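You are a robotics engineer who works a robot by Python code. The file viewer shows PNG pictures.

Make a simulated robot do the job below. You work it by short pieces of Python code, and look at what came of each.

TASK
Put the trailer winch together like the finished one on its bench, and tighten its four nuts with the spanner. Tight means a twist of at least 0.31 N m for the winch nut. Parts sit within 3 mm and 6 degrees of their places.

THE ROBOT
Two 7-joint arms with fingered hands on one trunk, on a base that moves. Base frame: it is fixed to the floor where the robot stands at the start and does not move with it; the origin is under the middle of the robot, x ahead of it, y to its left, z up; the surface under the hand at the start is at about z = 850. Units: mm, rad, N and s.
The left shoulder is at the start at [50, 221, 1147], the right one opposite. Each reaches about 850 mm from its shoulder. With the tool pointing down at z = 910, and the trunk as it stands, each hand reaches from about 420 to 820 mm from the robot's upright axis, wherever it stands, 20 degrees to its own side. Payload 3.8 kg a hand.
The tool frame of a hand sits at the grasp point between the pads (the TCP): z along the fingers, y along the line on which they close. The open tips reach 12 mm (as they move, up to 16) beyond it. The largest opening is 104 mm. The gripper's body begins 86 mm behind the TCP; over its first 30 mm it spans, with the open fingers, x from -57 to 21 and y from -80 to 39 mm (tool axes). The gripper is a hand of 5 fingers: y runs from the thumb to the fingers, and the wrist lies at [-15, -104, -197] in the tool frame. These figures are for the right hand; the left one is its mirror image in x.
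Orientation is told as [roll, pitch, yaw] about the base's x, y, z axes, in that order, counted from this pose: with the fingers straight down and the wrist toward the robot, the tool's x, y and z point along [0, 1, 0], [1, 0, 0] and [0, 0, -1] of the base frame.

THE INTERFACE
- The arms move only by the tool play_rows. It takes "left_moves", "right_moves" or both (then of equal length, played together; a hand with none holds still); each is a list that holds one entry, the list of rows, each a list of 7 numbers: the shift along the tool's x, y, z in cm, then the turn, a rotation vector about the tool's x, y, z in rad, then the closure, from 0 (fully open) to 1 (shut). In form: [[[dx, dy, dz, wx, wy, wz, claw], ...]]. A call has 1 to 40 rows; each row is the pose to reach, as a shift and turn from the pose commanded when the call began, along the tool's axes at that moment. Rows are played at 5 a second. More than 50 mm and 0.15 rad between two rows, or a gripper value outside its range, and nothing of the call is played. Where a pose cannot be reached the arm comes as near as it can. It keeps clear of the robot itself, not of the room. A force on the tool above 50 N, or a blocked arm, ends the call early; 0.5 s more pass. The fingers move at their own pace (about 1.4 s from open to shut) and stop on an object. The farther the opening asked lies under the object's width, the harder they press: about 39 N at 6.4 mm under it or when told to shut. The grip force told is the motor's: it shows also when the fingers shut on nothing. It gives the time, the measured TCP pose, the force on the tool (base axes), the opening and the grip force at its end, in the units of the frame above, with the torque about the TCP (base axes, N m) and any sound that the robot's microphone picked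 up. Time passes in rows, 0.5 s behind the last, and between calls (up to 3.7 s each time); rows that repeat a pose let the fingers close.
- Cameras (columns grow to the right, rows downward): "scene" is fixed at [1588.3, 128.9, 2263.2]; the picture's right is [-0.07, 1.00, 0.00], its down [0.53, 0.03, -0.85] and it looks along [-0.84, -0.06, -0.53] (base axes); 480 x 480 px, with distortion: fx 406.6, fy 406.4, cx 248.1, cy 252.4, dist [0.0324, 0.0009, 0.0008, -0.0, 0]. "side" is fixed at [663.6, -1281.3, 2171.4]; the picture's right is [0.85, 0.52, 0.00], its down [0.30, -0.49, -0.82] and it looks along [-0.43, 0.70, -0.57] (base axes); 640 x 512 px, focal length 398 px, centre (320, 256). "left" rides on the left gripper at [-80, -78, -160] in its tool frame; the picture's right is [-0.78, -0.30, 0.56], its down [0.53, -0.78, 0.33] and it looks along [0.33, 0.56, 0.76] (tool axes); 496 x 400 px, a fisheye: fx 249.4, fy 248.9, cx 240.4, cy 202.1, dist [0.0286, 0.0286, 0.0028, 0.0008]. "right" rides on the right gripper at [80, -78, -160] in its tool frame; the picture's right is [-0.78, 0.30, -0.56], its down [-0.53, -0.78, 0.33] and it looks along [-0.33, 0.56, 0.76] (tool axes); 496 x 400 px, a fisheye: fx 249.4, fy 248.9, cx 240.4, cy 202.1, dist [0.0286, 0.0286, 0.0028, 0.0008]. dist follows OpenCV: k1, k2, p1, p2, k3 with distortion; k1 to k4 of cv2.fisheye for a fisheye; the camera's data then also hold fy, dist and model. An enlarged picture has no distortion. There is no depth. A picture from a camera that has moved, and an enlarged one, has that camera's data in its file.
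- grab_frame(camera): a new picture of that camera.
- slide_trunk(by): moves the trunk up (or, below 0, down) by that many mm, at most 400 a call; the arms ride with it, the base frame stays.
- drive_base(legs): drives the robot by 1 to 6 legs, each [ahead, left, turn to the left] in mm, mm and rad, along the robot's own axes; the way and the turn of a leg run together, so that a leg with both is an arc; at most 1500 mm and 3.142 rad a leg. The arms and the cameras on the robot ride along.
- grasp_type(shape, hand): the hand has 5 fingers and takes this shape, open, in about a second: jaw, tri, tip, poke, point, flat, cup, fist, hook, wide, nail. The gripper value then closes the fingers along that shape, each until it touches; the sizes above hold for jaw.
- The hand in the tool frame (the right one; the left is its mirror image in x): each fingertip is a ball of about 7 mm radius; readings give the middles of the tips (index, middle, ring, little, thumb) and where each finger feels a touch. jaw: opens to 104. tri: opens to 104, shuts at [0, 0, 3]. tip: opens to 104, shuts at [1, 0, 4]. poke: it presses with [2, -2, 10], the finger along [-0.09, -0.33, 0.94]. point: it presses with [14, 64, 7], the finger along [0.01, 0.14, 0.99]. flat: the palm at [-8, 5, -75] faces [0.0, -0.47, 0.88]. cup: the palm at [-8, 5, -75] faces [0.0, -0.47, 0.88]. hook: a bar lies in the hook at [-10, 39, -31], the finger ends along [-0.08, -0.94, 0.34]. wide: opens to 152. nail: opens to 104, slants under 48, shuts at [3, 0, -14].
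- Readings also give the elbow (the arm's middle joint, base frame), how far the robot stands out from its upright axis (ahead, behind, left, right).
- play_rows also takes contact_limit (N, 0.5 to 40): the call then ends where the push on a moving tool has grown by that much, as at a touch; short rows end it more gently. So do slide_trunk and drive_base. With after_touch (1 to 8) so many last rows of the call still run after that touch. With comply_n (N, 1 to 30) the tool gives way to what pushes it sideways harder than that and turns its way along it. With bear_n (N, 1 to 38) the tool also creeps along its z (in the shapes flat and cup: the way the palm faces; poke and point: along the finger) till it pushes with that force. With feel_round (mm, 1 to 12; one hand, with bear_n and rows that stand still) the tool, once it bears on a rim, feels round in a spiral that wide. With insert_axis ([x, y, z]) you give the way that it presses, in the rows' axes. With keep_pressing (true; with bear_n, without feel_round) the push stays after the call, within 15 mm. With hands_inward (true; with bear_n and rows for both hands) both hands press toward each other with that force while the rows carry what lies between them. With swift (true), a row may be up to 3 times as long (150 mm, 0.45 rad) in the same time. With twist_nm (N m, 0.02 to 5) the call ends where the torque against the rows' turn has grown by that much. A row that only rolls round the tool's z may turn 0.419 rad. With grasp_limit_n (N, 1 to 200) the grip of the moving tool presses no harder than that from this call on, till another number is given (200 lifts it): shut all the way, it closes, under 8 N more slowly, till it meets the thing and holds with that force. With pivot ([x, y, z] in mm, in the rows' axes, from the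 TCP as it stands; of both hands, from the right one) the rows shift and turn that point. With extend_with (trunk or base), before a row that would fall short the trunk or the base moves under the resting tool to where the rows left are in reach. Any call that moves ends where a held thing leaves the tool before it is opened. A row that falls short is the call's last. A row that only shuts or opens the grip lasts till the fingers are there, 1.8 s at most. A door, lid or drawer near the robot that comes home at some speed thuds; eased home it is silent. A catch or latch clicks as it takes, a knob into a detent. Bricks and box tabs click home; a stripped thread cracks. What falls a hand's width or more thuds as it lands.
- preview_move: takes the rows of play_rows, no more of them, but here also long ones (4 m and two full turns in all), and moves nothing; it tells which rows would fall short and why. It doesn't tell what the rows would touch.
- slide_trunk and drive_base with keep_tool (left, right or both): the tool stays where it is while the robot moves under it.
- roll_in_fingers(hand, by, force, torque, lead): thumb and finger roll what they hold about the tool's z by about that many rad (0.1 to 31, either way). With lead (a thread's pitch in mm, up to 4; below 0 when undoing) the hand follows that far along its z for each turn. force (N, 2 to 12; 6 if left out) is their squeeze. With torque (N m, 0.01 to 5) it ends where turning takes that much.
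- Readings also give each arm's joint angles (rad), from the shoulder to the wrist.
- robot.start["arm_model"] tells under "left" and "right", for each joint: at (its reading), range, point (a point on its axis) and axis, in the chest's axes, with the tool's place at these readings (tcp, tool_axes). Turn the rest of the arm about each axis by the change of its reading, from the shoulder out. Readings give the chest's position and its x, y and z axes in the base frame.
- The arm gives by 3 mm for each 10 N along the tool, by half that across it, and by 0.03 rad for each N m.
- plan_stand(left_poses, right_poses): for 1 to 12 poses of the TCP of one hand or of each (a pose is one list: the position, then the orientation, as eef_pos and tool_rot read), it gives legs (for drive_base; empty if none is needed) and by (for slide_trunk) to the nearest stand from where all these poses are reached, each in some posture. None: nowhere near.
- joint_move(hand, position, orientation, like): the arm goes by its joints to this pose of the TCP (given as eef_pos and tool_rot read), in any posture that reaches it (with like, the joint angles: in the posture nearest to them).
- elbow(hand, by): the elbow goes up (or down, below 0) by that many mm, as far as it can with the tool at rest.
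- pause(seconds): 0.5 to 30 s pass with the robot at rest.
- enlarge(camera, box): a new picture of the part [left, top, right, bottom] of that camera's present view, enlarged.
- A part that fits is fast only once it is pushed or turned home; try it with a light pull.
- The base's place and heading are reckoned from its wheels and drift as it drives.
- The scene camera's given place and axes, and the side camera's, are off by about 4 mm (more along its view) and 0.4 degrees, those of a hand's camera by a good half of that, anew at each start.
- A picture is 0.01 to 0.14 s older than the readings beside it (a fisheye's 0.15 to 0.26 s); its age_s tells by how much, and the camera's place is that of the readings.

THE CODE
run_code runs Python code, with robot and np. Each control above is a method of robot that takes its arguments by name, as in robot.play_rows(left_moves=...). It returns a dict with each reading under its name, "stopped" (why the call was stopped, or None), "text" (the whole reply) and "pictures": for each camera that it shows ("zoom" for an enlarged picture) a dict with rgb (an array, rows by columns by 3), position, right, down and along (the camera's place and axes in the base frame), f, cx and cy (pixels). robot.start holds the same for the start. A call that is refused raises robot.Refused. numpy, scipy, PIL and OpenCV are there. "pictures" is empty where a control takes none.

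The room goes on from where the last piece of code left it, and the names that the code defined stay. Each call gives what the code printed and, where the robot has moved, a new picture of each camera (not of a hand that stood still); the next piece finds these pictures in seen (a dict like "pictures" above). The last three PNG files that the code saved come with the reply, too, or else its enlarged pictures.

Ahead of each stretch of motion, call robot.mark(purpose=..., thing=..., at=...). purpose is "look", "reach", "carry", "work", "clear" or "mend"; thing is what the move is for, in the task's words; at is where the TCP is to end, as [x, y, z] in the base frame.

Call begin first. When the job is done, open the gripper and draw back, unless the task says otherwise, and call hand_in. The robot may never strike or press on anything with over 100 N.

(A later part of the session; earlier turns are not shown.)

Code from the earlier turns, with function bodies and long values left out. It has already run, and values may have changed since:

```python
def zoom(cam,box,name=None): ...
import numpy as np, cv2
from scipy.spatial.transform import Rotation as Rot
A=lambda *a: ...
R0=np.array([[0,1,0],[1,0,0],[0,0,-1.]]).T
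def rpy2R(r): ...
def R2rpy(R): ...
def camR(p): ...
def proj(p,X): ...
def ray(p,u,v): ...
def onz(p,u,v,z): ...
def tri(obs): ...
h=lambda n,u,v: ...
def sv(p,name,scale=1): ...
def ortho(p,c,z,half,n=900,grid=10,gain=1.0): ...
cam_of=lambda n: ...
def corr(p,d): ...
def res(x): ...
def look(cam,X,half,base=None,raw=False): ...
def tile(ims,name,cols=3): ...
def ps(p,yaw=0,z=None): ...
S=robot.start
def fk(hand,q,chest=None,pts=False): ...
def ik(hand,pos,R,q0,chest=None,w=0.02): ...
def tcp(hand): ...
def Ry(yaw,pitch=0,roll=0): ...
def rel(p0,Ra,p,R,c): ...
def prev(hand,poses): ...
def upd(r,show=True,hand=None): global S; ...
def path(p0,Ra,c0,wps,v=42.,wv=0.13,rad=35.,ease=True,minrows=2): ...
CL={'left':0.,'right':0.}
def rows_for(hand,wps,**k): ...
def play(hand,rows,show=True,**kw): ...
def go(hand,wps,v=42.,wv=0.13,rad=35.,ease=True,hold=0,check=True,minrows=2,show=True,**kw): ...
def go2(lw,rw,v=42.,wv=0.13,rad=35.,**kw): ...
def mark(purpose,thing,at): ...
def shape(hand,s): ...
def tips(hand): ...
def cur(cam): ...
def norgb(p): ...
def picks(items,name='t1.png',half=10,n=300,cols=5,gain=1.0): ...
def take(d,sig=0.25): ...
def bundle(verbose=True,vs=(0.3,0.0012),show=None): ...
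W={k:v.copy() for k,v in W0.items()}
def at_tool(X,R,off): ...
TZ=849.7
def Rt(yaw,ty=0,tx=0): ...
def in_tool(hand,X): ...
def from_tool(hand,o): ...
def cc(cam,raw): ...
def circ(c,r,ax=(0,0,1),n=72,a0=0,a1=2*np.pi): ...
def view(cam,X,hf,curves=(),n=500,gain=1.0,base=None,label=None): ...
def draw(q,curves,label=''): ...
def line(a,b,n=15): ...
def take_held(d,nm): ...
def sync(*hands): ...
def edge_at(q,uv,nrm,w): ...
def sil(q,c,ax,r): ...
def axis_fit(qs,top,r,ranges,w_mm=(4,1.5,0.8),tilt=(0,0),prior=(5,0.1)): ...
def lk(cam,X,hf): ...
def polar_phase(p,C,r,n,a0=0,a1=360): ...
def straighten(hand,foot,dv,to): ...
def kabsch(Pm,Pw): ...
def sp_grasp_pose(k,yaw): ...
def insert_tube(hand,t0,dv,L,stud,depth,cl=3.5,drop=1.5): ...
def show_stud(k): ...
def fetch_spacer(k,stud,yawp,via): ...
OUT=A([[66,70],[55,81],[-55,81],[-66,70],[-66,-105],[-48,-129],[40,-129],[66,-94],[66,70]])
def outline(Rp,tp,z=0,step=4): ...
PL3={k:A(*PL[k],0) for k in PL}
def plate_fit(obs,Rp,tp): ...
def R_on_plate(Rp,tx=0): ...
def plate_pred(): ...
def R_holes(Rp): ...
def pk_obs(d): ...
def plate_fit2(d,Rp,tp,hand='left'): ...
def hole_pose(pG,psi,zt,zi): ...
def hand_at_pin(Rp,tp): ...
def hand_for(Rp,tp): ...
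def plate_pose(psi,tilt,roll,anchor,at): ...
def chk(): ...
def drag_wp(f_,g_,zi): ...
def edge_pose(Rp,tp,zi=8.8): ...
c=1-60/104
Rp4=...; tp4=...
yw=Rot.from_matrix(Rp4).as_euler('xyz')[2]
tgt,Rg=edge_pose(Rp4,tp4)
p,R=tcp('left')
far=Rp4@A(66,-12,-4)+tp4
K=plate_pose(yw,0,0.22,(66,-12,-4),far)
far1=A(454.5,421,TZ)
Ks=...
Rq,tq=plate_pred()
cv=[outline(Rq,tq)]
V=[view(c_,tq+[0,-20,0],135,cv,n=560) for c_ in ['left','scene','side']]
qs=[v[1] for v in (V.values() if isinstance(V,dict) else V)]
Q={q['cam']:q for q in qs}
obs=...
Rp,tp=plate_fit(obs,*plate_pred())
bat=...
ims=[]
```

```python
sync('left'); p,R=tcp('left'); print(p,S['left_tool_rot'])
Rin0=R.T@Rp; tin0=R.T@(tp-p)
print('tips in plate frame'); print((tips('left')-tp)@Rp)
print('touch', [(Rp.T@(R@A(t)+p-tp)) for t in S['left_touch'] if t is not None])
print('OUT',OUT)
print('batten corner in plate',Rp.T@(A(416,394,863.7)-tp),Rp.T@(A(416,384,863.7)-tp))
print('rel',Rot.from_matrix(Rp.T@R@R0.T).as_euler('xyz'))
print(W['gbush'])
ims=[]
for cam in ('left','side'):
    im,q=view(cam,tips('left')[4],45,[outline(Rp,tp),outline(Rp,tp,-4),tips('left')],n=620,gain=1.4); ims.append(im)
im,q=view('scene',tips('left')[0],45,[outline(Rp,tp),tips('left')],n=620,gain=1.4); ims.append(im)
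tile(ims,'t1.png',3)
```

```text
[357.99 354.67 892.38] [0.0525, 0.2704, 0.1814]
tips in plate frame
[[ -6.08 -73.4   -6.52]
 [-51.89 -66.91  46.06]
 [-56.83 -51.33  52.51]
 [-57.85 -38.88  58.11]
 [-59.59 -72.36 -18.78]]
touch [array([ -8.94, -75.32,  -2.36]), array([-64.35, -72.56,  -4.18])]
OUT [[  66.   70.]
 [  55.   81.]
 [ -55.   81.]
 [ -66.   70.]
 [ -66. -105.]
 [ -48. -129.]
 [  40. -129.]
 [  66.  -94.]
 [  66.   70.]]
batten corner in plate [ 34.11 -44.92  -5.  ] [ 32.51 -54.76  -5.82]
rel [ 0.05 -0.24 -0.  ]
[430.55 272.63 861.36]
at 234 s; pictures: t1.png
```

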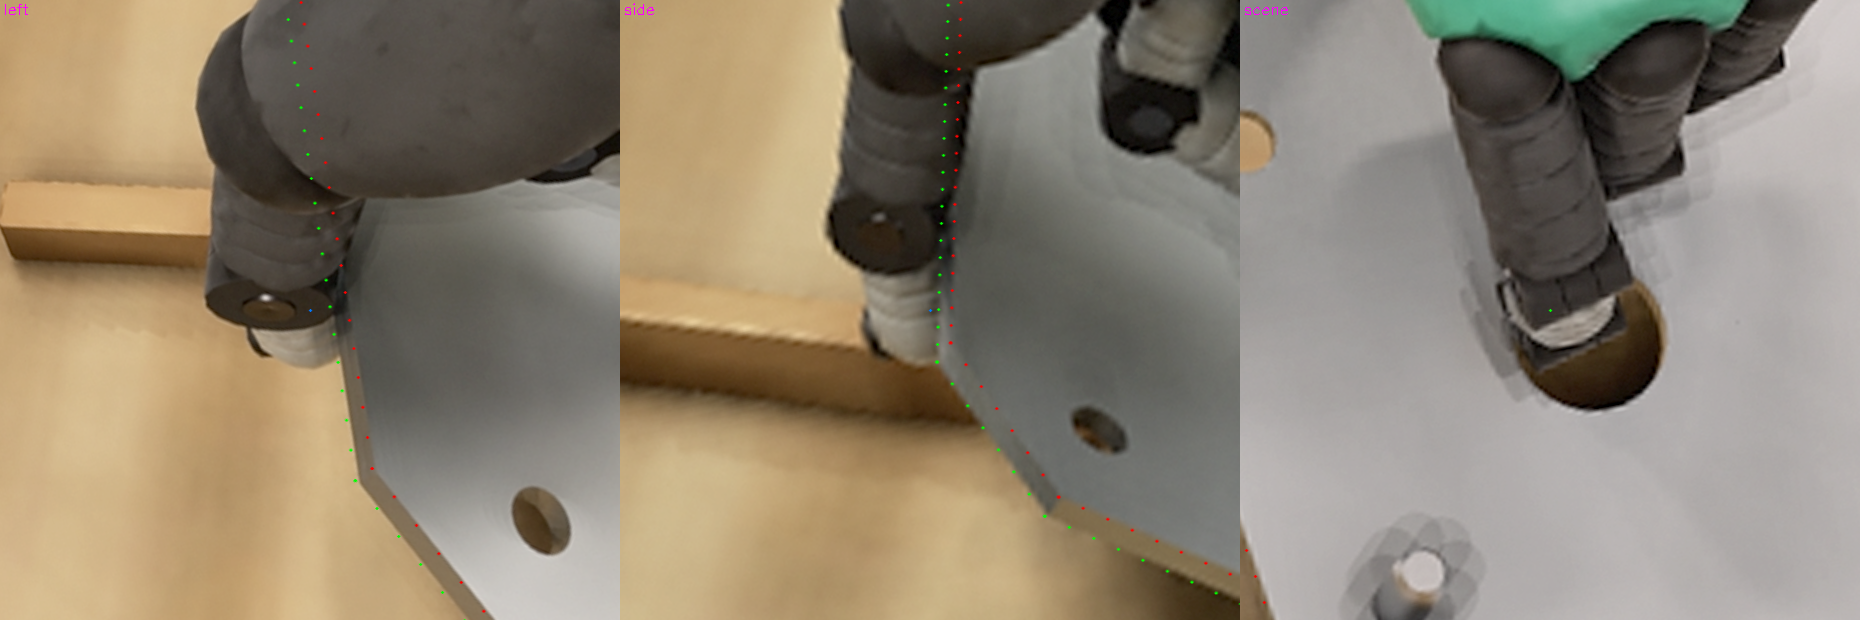

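```python
P1=Rp@A(66,70,-4)+tp; P2=Rp@A(34.1,-44.9,-4)+tp; P2[2]=863.7; ax=(P1-P2)/np.linalg.norm(P1-P2)
tl=A(S['left_fingertips'])
for a in (0,-.1,-.2,-.3,-.35,-.4,-.45,-.5,-.53):
    Rr=Rot.from_rotvec(ax*a).as_matrix(); Rq=Rr@Rp; tq=Rr@(tp-P2)+P2; ph,Rh=hand_for(Rq,tq)
    print(a,tq,Rot.from_matrix(Rq).as_euler('xyz').round(3),'hand',ph,R2rpy(Rh).round(3),'thumb',Rh@tl[4]+ph,'low',outline(Rq,tq,-4)[:,2].min().round(1))
```

```text
0 [381.   433.13 884.93] [0.01 0.51 0.18] hand [357.99 354.67 892.38] [0.05 0.27 0.18] thumb [333.83 350.86 897.01] low 848.8
-0.1 [378.63 432.81 881.07] [-0.02  0.41  0.18] hand [355.89 354.12 886.7 ] [0.03 0.17 0.19] thumb [331.43 350.05 888.94] low 849.8
-0.2 [376.66 432.44 877.  ] [-0.04  0.32  0.19] hand [354.37 353.52 880.84] [0.   0.08 0.2 ] thumb [329.86 349.16 880.67] low 849.8
-0.3 [375.11 432.03 872.76] [-0.07  0.22  0.19] hand [353.44 352.87 874.86] [-0.02 -0.02  0.21] thumb [329.12 348.22 872.3 ] low 849.8
-0.35 [374.49 431.81 870.59] [-0.08  0.17  0.2 ] hand [353.2  352.53 871.85] [-0.04 -0.07  0.21] thumb [329.07 347.73 868.09] low 849.8
-0.4 [373.98 431.58 868.39] [-0.1   0.12  0.2 ] hand [353.12 352.18 868.82] [-0.05 -0.11  0.22] thumb [329.22 347.23 863.9 ] low 849.8
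-0.45 [373.59 431.34 866.16] [-0.11  0.07  0.2 ] hand [353.18 351.82 865.8 ] [-0.06 -0.16  0.23] thumb [329.59 346.71 859.71] low 849.4
-0.5 [373.31 431.1  863.93] [-0.12  0.03  0.21] hand [353.4  351.45 862.79] [-0.08 -0.21  0.24] thumb [330.17 346.19 855.55] low 848.8
-0.53 [373.19 430.94 862.58] [-0.13 -0.    0.21] hand [353.61 351.23 860.99] [-0.09 -0.24  0.24] thumb [330.62 345.87 853.07] low 848.1
at 234 s; pictures: none, as the robot has not moved
```

```python
wps=[]
for a in (-.11,-.22,-.33,-.44):
    Rr=Rot.from_rotvec(ax*a).as_matrix(); Rq=Rr@Rp; tq=Rr@(tp-P2)+P2; ph,Rh=hand_for(Rq,tq); wps.append((ph,Rh,None))
mark('mend','cover plate',wps[-1][0])
r=go('left',wps,v=5,wv=0.05,rad=5,contact_limit=6,hold=2)
sync('left'); print(S['left_fingertips'],S['left_touch']); print(tips('left')[[0,4]])
Rq,tq=plate_pred()
V=[view(cam,tq+Rq@A(0,-25,0),150,[outline(Rq,tq),np.vstack(bat),A([Rq@PL3[k]+tq for k in PL3])],n=620) for cam in ('left','scene','side')]
tile([v[0] for v in V],'t1.png',3)
```

```text
L t 236.6 pos [353.8, 350.1, 866.5] rot [-0.064, -0.155, 0.222] F [0.1, -0.2, -3.7] T [0.01, -0.06, 0.03] w 42.7 gf 3.6
    left_mean force: [0.56, 0.74, -3.73] | left_touch: [[-1.4, 27.3, -1.1], -, -, -, [-0.3, -26.4, -13.0]] | right_mean force: [0.21, -0.12, -0.19] | left joints allow a turn about the tool's z of: [5.411, -2.094]
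[[0.2, 29.5, 4.0], [8.4, -2.6, -57.3], [24.8, -5.4, -64.7], [36.1, -5.9, -69.5], [-0.4, -26.1, 2.9]] [[-1.4, 27.3, -1.1], None, None, None, [-0.3, -26.4, -13.0]]
[[382.92 356.78 867.44]
 [329.29 344.11 859.95]]
at 237 s; pictures: scene, left, side, t1.png
```

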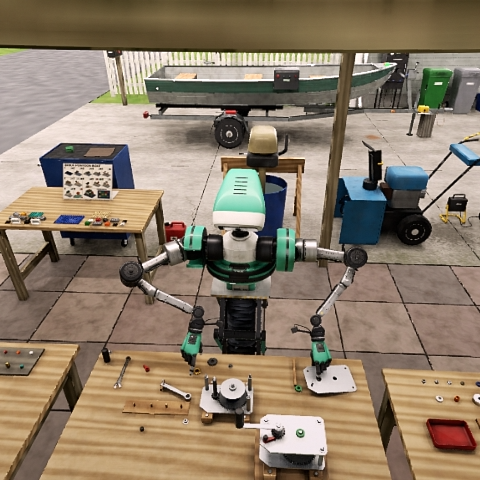

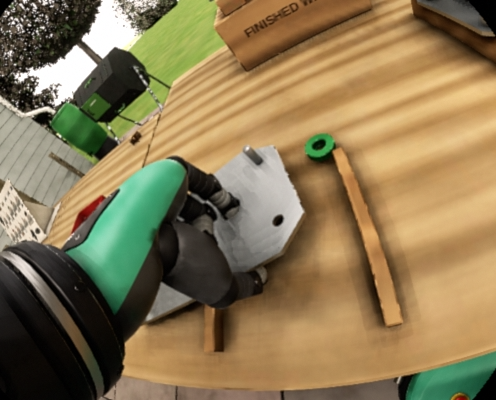

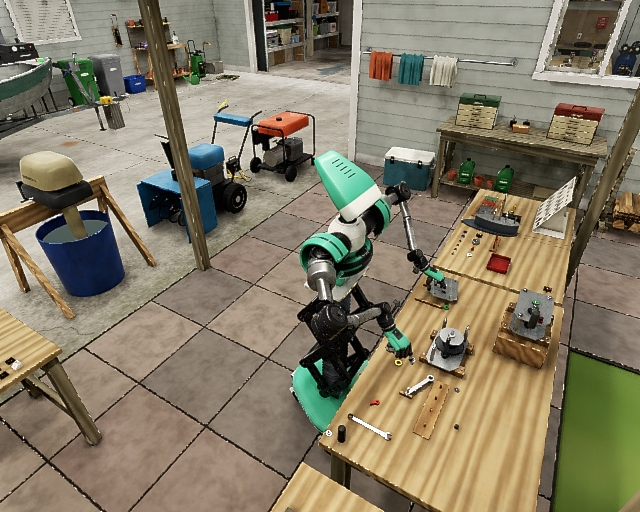

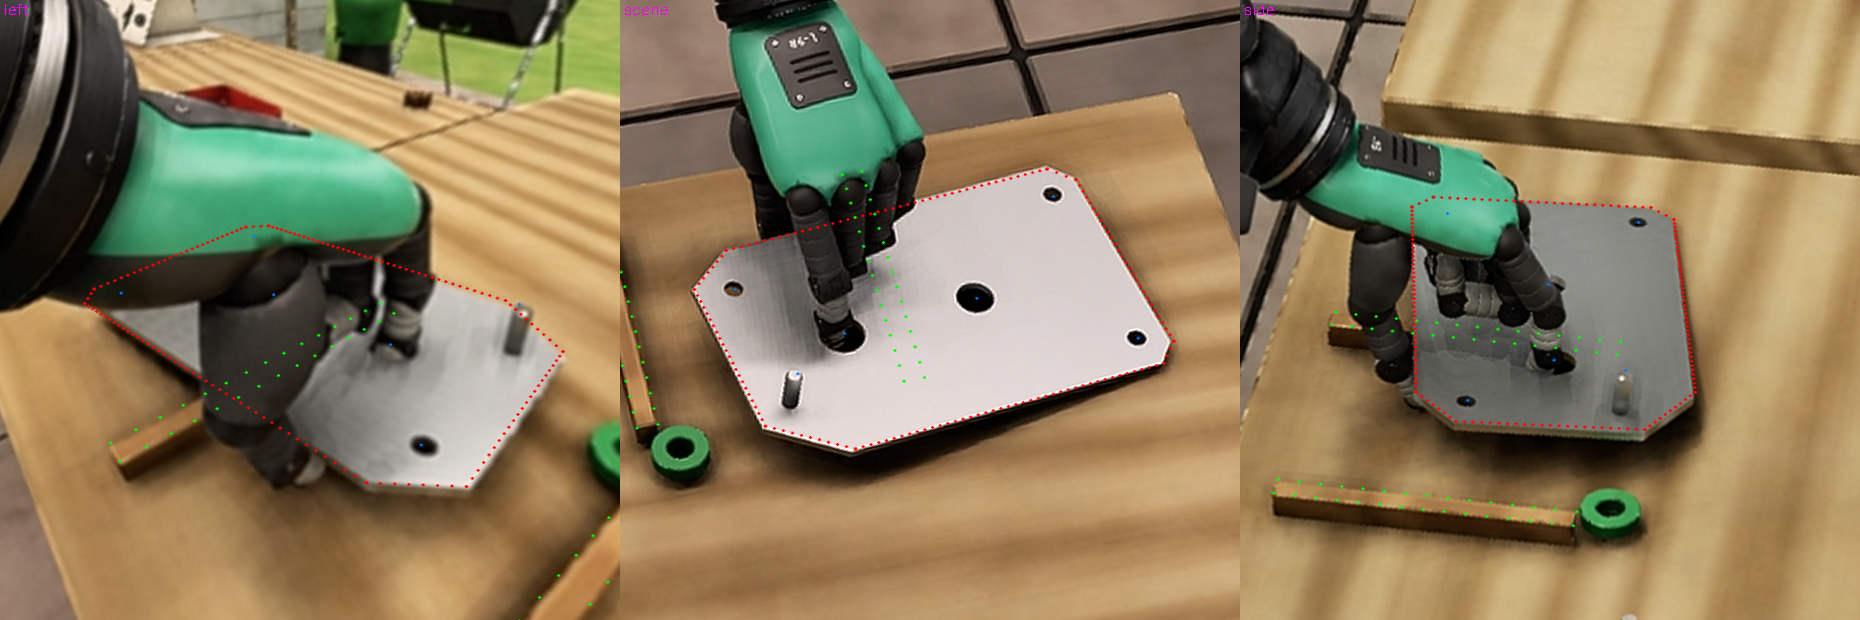

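```python
def ppose(oxy,psi,roll,tilt):
    Rq=Rot.from_euler('xyz',[roll,tilt,psi]).as_matrix(); tq=A(oxy[0],oxy[1],0); tq[2]=TZ-outline(Rq,tq,-4)[:,2].min(); return Rq,tq
def clr(Rq,tq):
    B=np.vstack(bat[:2]); L=(B-tq)@Rq; m=np.abs(L[:,0])<=66; return (-4-L[m,2]).min()
Rq,tq=plate_pred(); print(tq,Rot.from_matrix(Rq).as_euler('xyz').round(3),clr(Rq,tq))
wps=[]
for o,psi,ro,ti in [((373.3,431),0.2,-0.145,0.06),((367,405),0.15,-0.19,0.04),((360,379),0.09,-0.26,0.03)]:
    Rq,tq=ppose(o,psi,ro,ti); ph,Rh=hand_for(Rq,tq); print(tq,'clear',round(clr(Rq,tq),1),'hand',ph,R2rpy(Rh).round(3)); wps.append((ph,Rh,1-36/104))
rows=rows_for('left',wps,v=7,wv=0.04,rad=5); print(len(rows), robot.preview_move(left_moves=[rows])['text'])
```

```text
[374.78 429.67 866.8 ] [-0.11  0.08  0.2 ] 1.1368668582818335
[373.3  431.   868.63] clear 5.3 hand [352.75 351.53 870.51] [-0.1  -0.17  0.23]
[367.   405.   871.11] clear 4.9 hand [342.6  326.74 875.59] [-0.15 -0.19  0.19]
[360.   379.   876.03] clear 3.7 hand [331.03 302.74 885.29] [-0.22 -0.2   0.15]
11 every row is in reach
left fingertips at the last pose, as now bent (base frame): [[360.0, 307.0, 887.0], [313.0, 321.0, 937.0], [308.0, 338.0, 940.0], [305.0, 350.0, 943.0], [306.0, 298.0, 877.0]]
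at 237 s; pictures: scene, side
```

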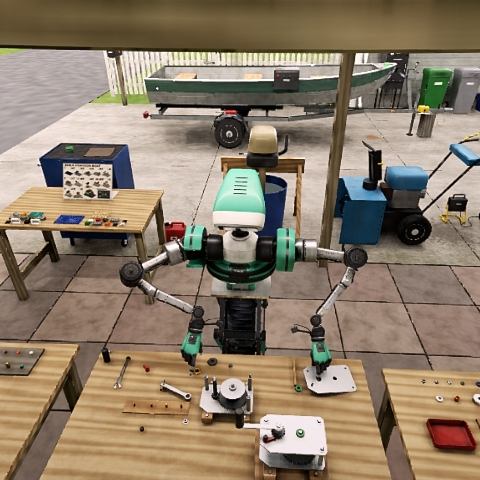

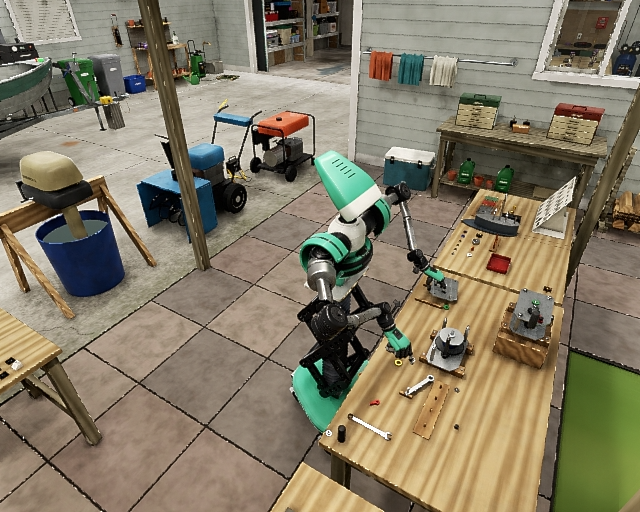

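```python
mark('mend','cover plate',wps[-1][0])
c=1-36/104
rows=rows_for('left',wps,v=6,wv=0.04,rad=5)
rows=[[0,0,0,0,0,0,c]]*3+[r_[:6]+[c] for r_ in rows]
rows+=[rows[-1]]*2
r=play('left',rows,grasp_limit_n=14)
sync('left'); print(S['left_fingertips'],S['left_touch']); print(tips('left')[[0,4]])
Rq,tq=plate_pred()
V=[view(cam,tq+Rq@A(0,-25,0),150,[outline(Rq,tq),np.vstack(bat),A([Rq@PL3[k]+tq for k in PL3])],n=620) for cam in ('left','scene','side')]
tile([v[0] for v in V],'t1.png',3)
```

```text
L t 240.4 pos [330.7, 302.7, 885.4] rot [-0.217, -0.197, 0.155] F [1.0, 1.4, -4.7] T [-0.02, 0.03, 0.11] w 40.5 gf 14.5
    left_mean force: [0.27, 0.42, -5.1] | left_touch: [[-1.7, 26.8, -0.2], -, -, -, [0.4, -24.9, -16.6]] | right_mean force: [0.42, 0.06, -0.22] | left joints allow a turn about the tool's z of: [0.524, -2.094]
[[0.2, 28.8, 3.9], [8.7, -2.7, -59.1], [24.7, -3.8, -64.8], [37.0, -5.2, -70.6], [-0.4, -20.8, 2.0]] [[-1.7, 26.8, -0.2], None, None, None, [0.4, -24.9, -16.6]]
[[359.46 306.31 886.79]
 [311.05 298.56 879.02]]
at 240 s; pictures: scene, left, side, t1.png
```

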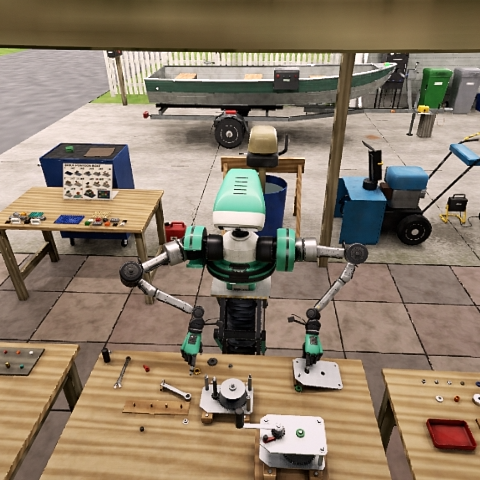

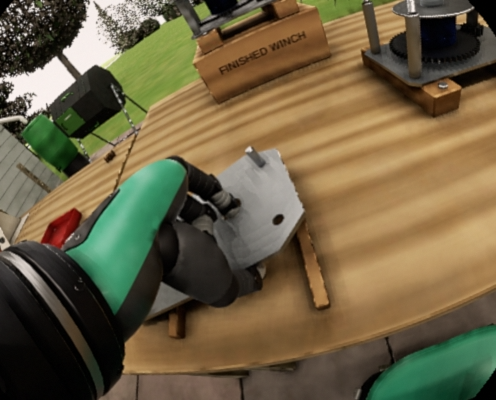

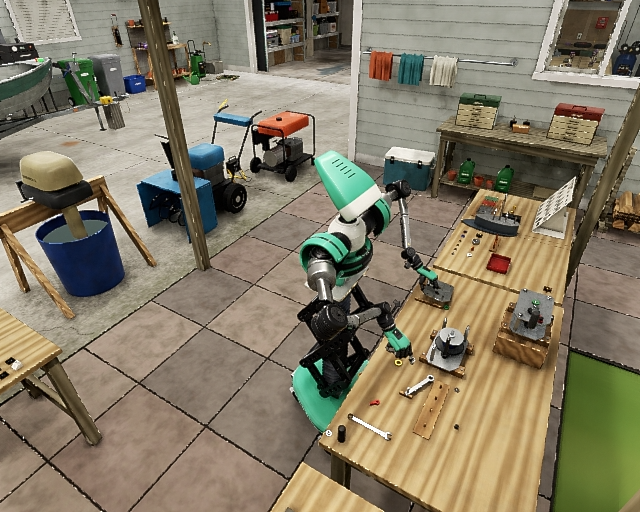

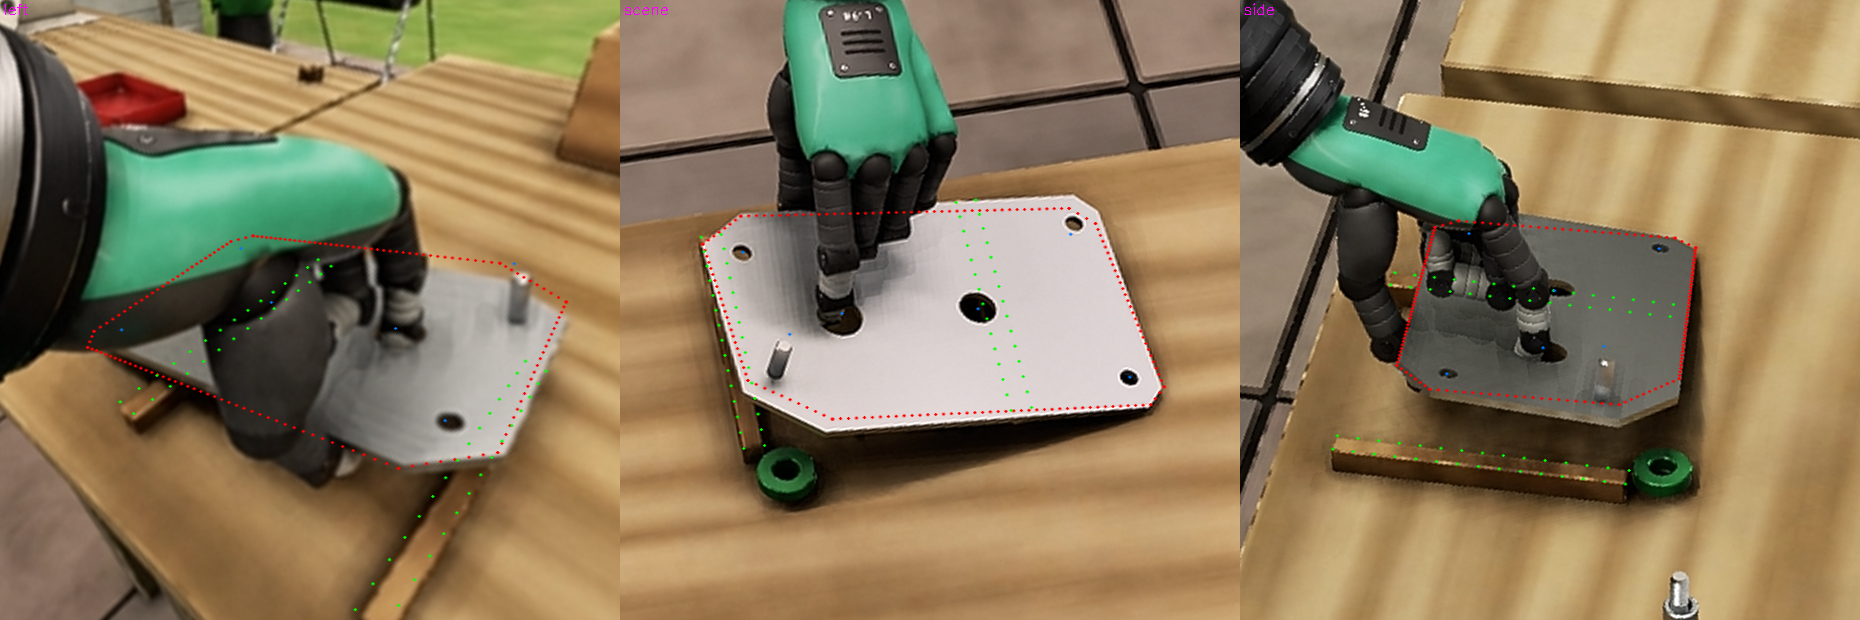

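```python
Q={v[1]['cam']:v[1] for v in V}
obs=[('pA',Q['scene'],454,223),('pB',Q['scene'],509,377),('pG',Q['scene'],357,308),('pC',Q['scene'],122,253),('pP',Q['scene'],163,345),
('pB',Q['side'],420,247),('pC',Q['side'],207,374),('pP',Q['side'],365,362),('pC',Q['left'],451,422),('pP',Q['left'],520,278)]
Rp,tp=plate_fit(obs,*plate_pred())
p,R=tcp('left'); Rin0=R.T@Rp; tin0=R.T@(tp-p)
print('tips in plate frame'); print((tips('left')-tp)@Rp); print('clr',clr(Rp,tp),'low',outline(Rp,tp,-4)[:,2].min())
print('batten corner in plate',Rp.T@(A(416,394,863.7)-tp)); print('rel',Rot.from_matrix(Rp.T@R@R0.T).as_euler('xyz'))
```

```text
plate [360.07 378.42 877.3 ] [-0.2091, 0.1137, 0.0715] res 1.34
tips in plate frame
[[ -6.81 -72.13  -6.34]
 [-56.72 -63.96  43.41]
 [-59.81 -47.96  48.33]
 [-63.16 -35.66  53.29]
 [-54.45 -73.57 -20.2 ]]
clr 0.5095592467175605 low 850.4723172602045
batten corner in plate [58.07 12.76 -4.51]
rel [-0.01 -0.32  0.02]
at 240 s; pictures: none, as the robot has not moved
```

```python
anc=A(58,12.8,-4); at=A(416,394,863.7)
wps=[]
for ro,ti in [(-0.11,0.10),(-0.02,0.09)]:
    Rq=Rot.from_euler('xyz',[ro,ti,0.06]).as_matrix(); tq=at-Rq@anc; ph,Rh=hand_for(Rq,tq); wps.append((ph,Rh,None))
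print(ph,R2rpy(Rh),Rh@A(S['left_fingertips'][4])+ph)
mark('mend','cover plate',ph)
r=go('left',wps,v=5,wv=0.05,rad=5,contact_limit=7,hold=1)
sync('left'); print(S['left_fingertips'],S['left_touch']); print(tips('left')[[0,4]])
Rq,tq=plate_pred()
V=[view(cam,tq+Rq@A(0,-25,0),150,[outline(Rq,tq),np.vstack(bat),A([Rq@PL3[k]+tq for k in PL3])],n=620) for cam in ('left','scene','side')]
tile([v[0] for v in V],'t1.png',3)
```

```text
[327.79 302.8  866.09] [-0.03 -0.23  0.08] [308.11 300.69 859.39]
L t 242.1 pos [327.0, 303.5, 867.3] rot [-0.026, -0.236, 0.087] F [0.5, 1.1, -2.8] T [0.0, -0.1, 0.08] w 40.3 gf 14.0
    left_touch: [[-0.5, 27.3, -1.7], -, -, -, [-0.5, -25.7, -16.9]] | left joints allow a turn about the tool's z of: [5.061, -1.92]
[[-0.7, 29.2, 3.6], [8.7, -2.7, -59.1], [24.7, -3.8, -64.8], [37.0, -5.2, -70.6], [-0.3, -21.2, 1.6]] [[-0.5, 27.3, -1.7], None, None, None, [-0.5, -25.7, -16.9]]
[[356.9  304.8  870.7 ]
 [307.57 301.   860.86]]
at 242 s; pictures: scene, left, side, t1.png
```

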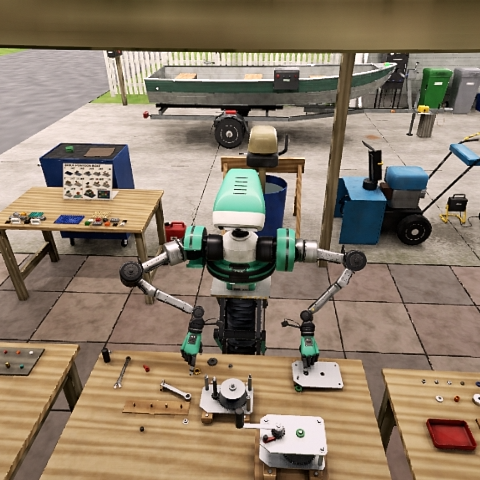

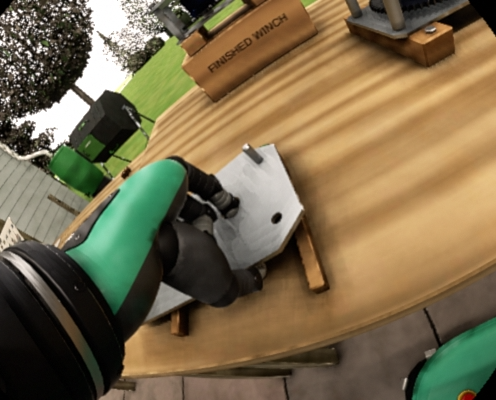

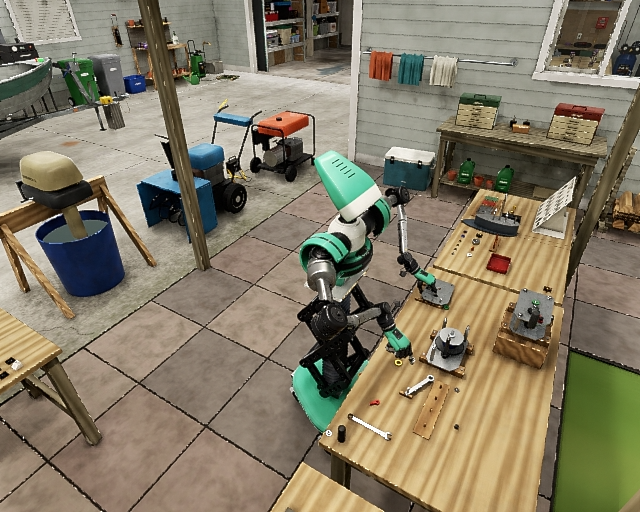

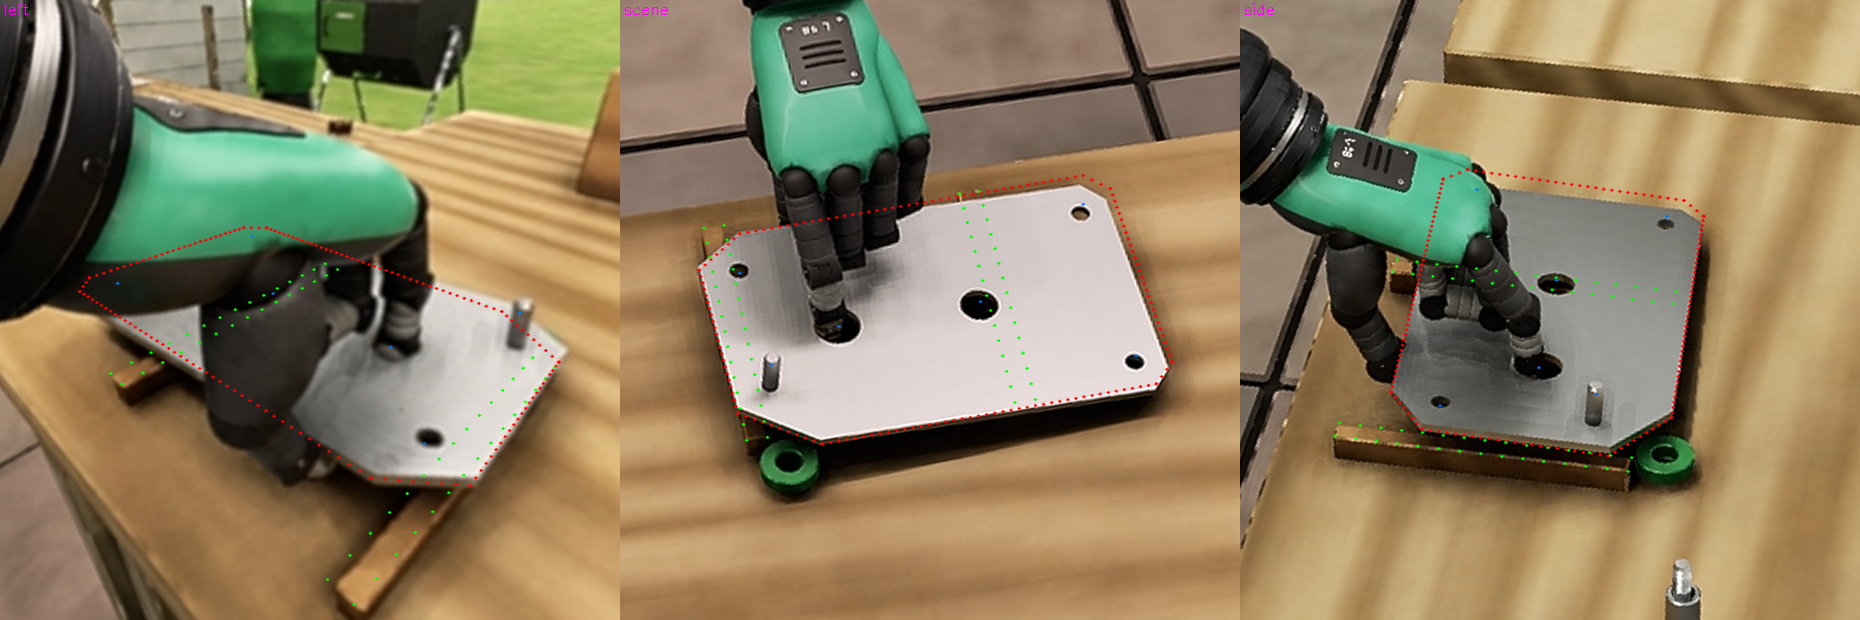

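```python
R1=Ry(0.08,-0.17,-0.02); R2=Ry(0.07,-0.08,0)
w1=at_tool(A(359,305,869.5),R1,[0,33,3.8]); w2=at_tool(A(361.5,305.5,870),R2,[0,38.5,3.8])
mark('clear','cover plate',[360,352,905])
p,R=tcp('left')
ps=path(p,R,CL['left'],[(w1,R1,1-52/104),(w2,R2,1-63/104)],v=1.3,wv=0.03,rad=1,ease=False)
ps+=[ps[-1]]
ps+=path(w2,R2,1-63/104,[(w2+[0,0,26],R2,1-63/104),(A(358,352,905),Ry(0.06),1-63/104)],v=14,rad=12)
rows=[rel(p,R,*q) for q in ps]; print(len(rows),robot.preview_move(left_moves=[rows])['text'][:60])
r=play('left',rows)
sync('left')
Rq=Rot.from_euler('z',0.06).as_matrix(); tq=A(359,379,867.7)
V=[view(cam,tq+Rq@A(0,-25,0),150,[outline(Rq,tq),np.vstack(bat),A([Rq@PL3[k]+tq for k in PL3])],n=620) for cam in ('left','scene','side')]
tile([v[0] for v in V],'t1.png',3)
```

```text
15 every row is in reach
left fingertips at the last pose, as n
L t 245.4 pos [358.4, 351.5, 904.8] rot [0.0, -0.002, 0.062] F [0.6, 0.0, 0.2] T [-0.03, 0.03, 0.0] w 63.0 gf 0.1
    left joints allow a turn about the tool's z of: [5.76, -2.094]
at 245 s; pictures: scene, left, side, t1.png
```

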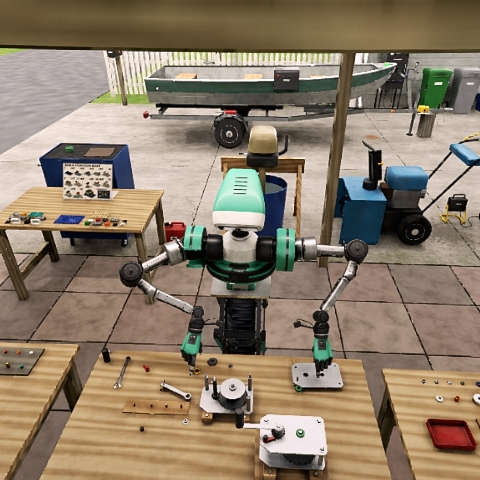

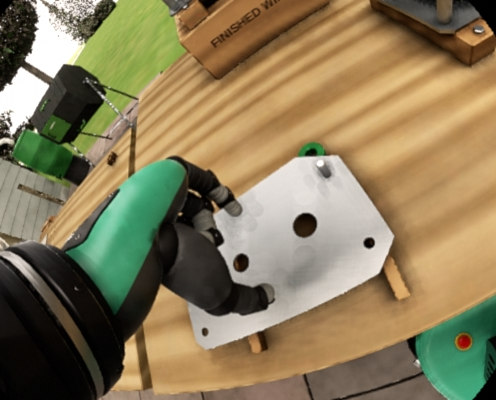

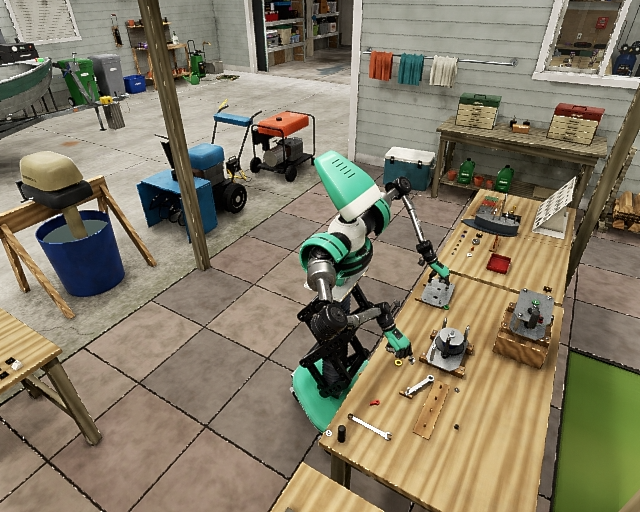

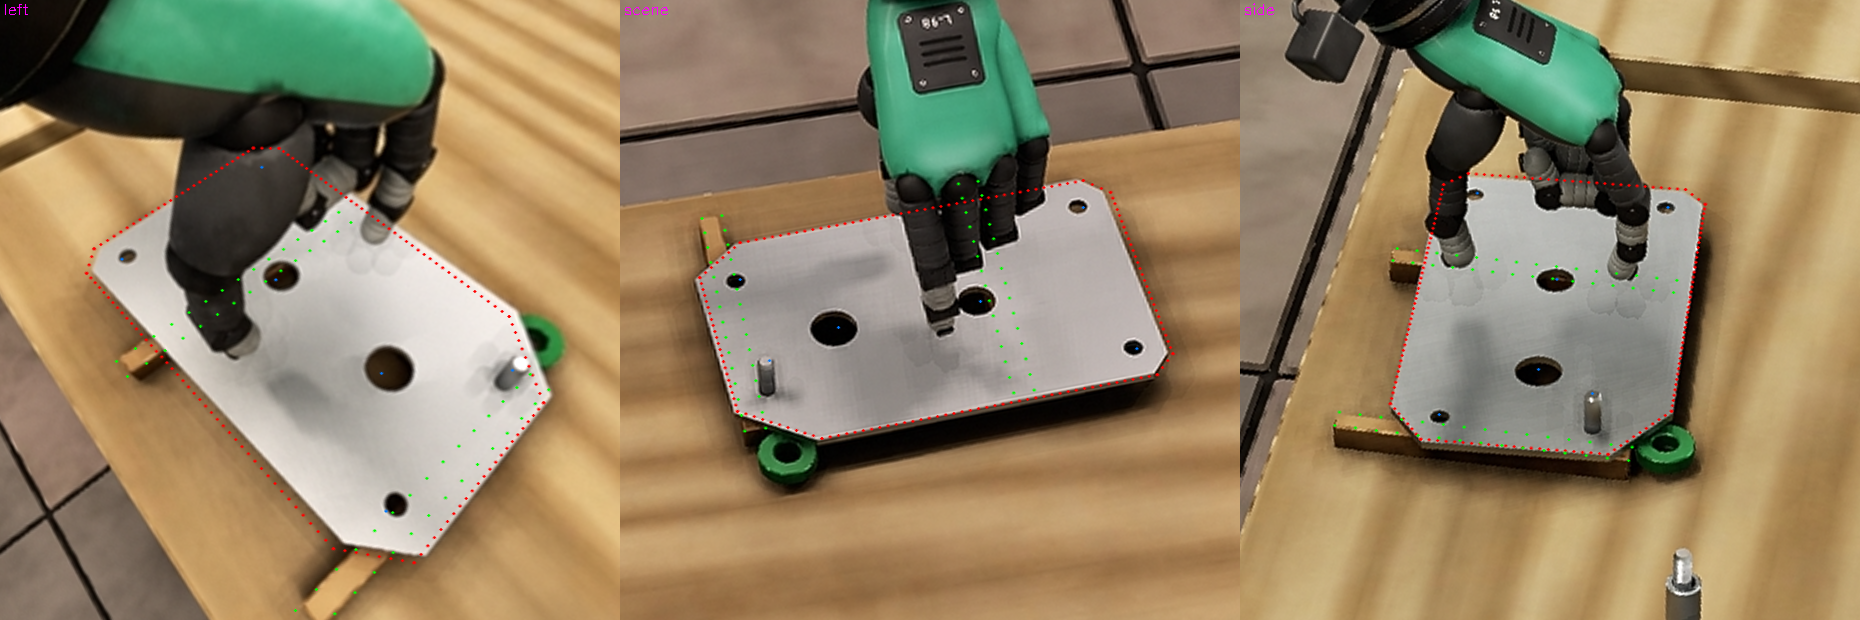

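```python
mark('reach','cover plate',[360,352,852])
shape('left','wide'); sync('left')
Rq=Rot.from_euler('z',0.066).as_matrix(); tq=A(359.5,377,867.7)
for k in PL3: W['q'+k]=Rq@PL3[k]+tq
picks([('left','qpA',12),('left','qpC',12),('left','qpY',16),('left','qpP',12),('left','qpG',14),('scene','qpA',12),('scene','qpB',12),('scene','qpC',12),('scene','qpY',16),('scene','qpP',12),('side','qpB',12),('side','qpC',12),('side','qpY',16),('side','qpP',12),('left','b1',12)])
```

```text
left wide [[-6.2, 81.6, -14.4], [12.5, 77.8, -10.6], [28.6, 73.9, -11.0], [45.7, 69.1, -28.2], [1.2, -82.9, -14.6]] 151.4
at 246 s; pictures: scene, left, side, t1.png
```

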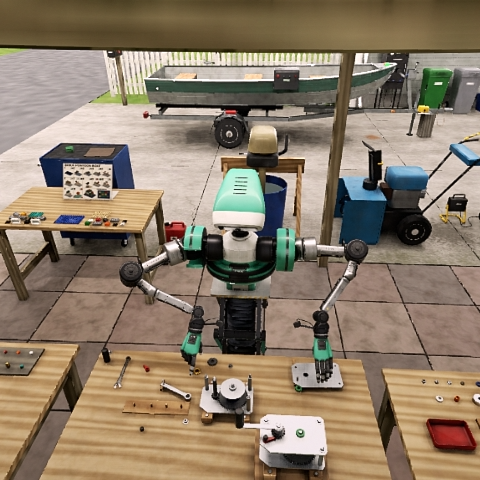

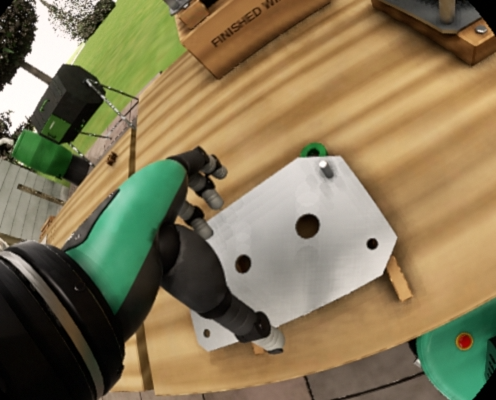

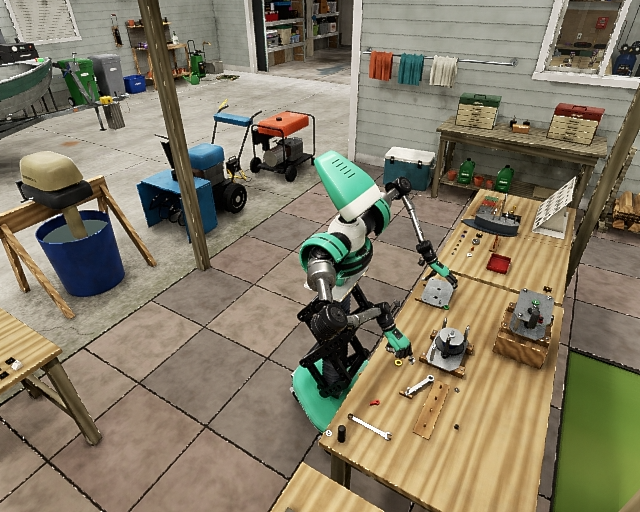

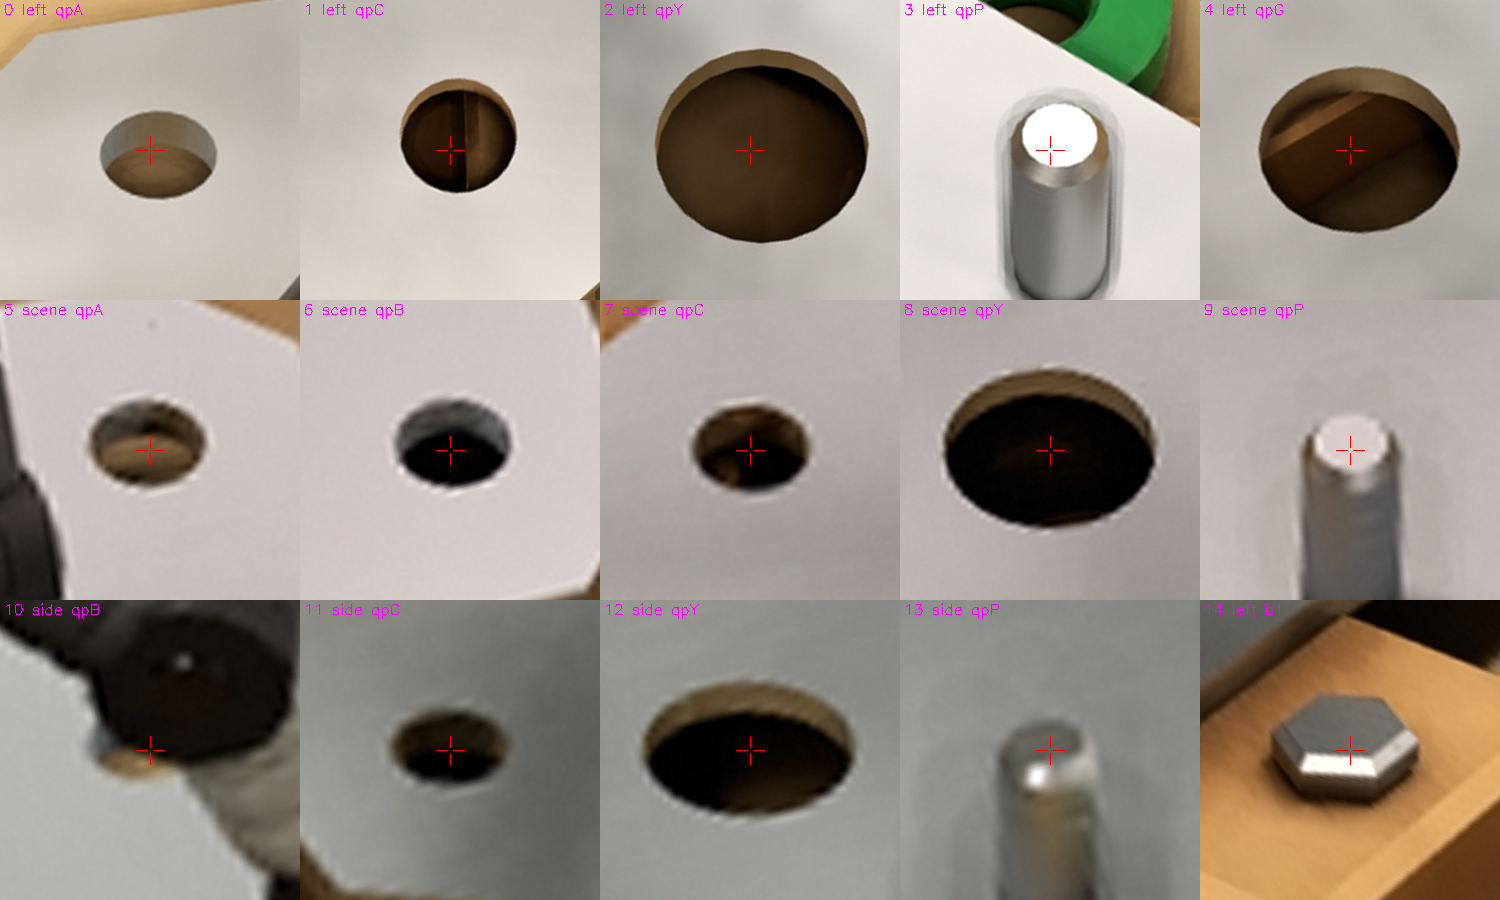

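```python
Rp,tp=plate_fit2({0:(158.5,155),1:(459,135.5),2:(761.5,146),3:(1060,135),4:(1359.5,149.5),5:(147.5,443),6:(454,442.5),7:(751,446.5),8:(1050,448),9:(1351,442),11:(450,746),12:(749,747.5),13:(1046,742),14:(1345,724)},Rq,tq)
psi=Rot.from_matrix(Rp).as_euler('xyz')[2]
Rp=Rot.from_euler('z',psi).as_matrix()
g=Rp@A(3.5,-27.5,0)+tp; g[2]=855.5; Rg=Ry(psi)
pl=A([518,5.3,961.3])+A(0,-27.5,-12.5)
p,R=tcp('left')
print(robot.preview_move(left_moves=[[rel(p,R,A(400,250,1020),Ry(0.03),0.2),rel(p,R,pl+[0,0,70],Ry(0.01),0.2),rel(p,R,pl,Ry(0.01),0.2)]])['text'])
mark('reach','cover plate',g)
r=go('left',[(A(g[0],g[1],885),Rg,0),(g,Rg,0)],v=8,rad=8,contact_limit=4)
sync('left'); print((tips('left')-tp)@Rp)
T=tips('left')
V=[view('left',T[4],35,[outline(Rp,tp),T],n=500,gain=1.3),view('side',T[4],35,[outline(Rp,tp),T],n=500,gain=1.3),view('side',T[0],35,[outline(Rp,tp),T],n=500,gain=1.3),view('scene',T[1],45,[outline(Rp,tp),T],n=500,gain=1.3)]
tile([v[0] for v in V],'t1.png',4)
```

```text
plate [359.19 377.15 868.06] [0.0006, -0.0014, 0.0672] res(sigma) 1.45 view [0.16 0.86 0.19] [ 2.07  1.58 -3.1 ]
every row is in reach
left fingertips at the last pose, as now bent (base frame): [[598.0, -28.0, 959.0], [593.0, -11.0, 956.0], [589.0, 6.0, 956.0], [584.0, 24.0, 973.0], [432.0, -22.0, 960.0]]
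L t 249.3 pos [362.3, 351.0, 856.1] rot [0.001, 0.007, 0.062] F [-0.5, -0.6, 0.7] T [0.0, 0.02, -0.01] w 152.2 gf 0.1
    left joints allow a turn about the tool's z of: [0.349, -2.269]
[[ 83.48 -32.41   1.25]
 [ 84.44 -15.61  -0.26]
 [ 85.35   1.28   4.03]
 [ 77.75  19.02  21.48]
 [-81.19 -26.17   3.13]]
at 249 s; pictures: scene, left, side, t1.png
```

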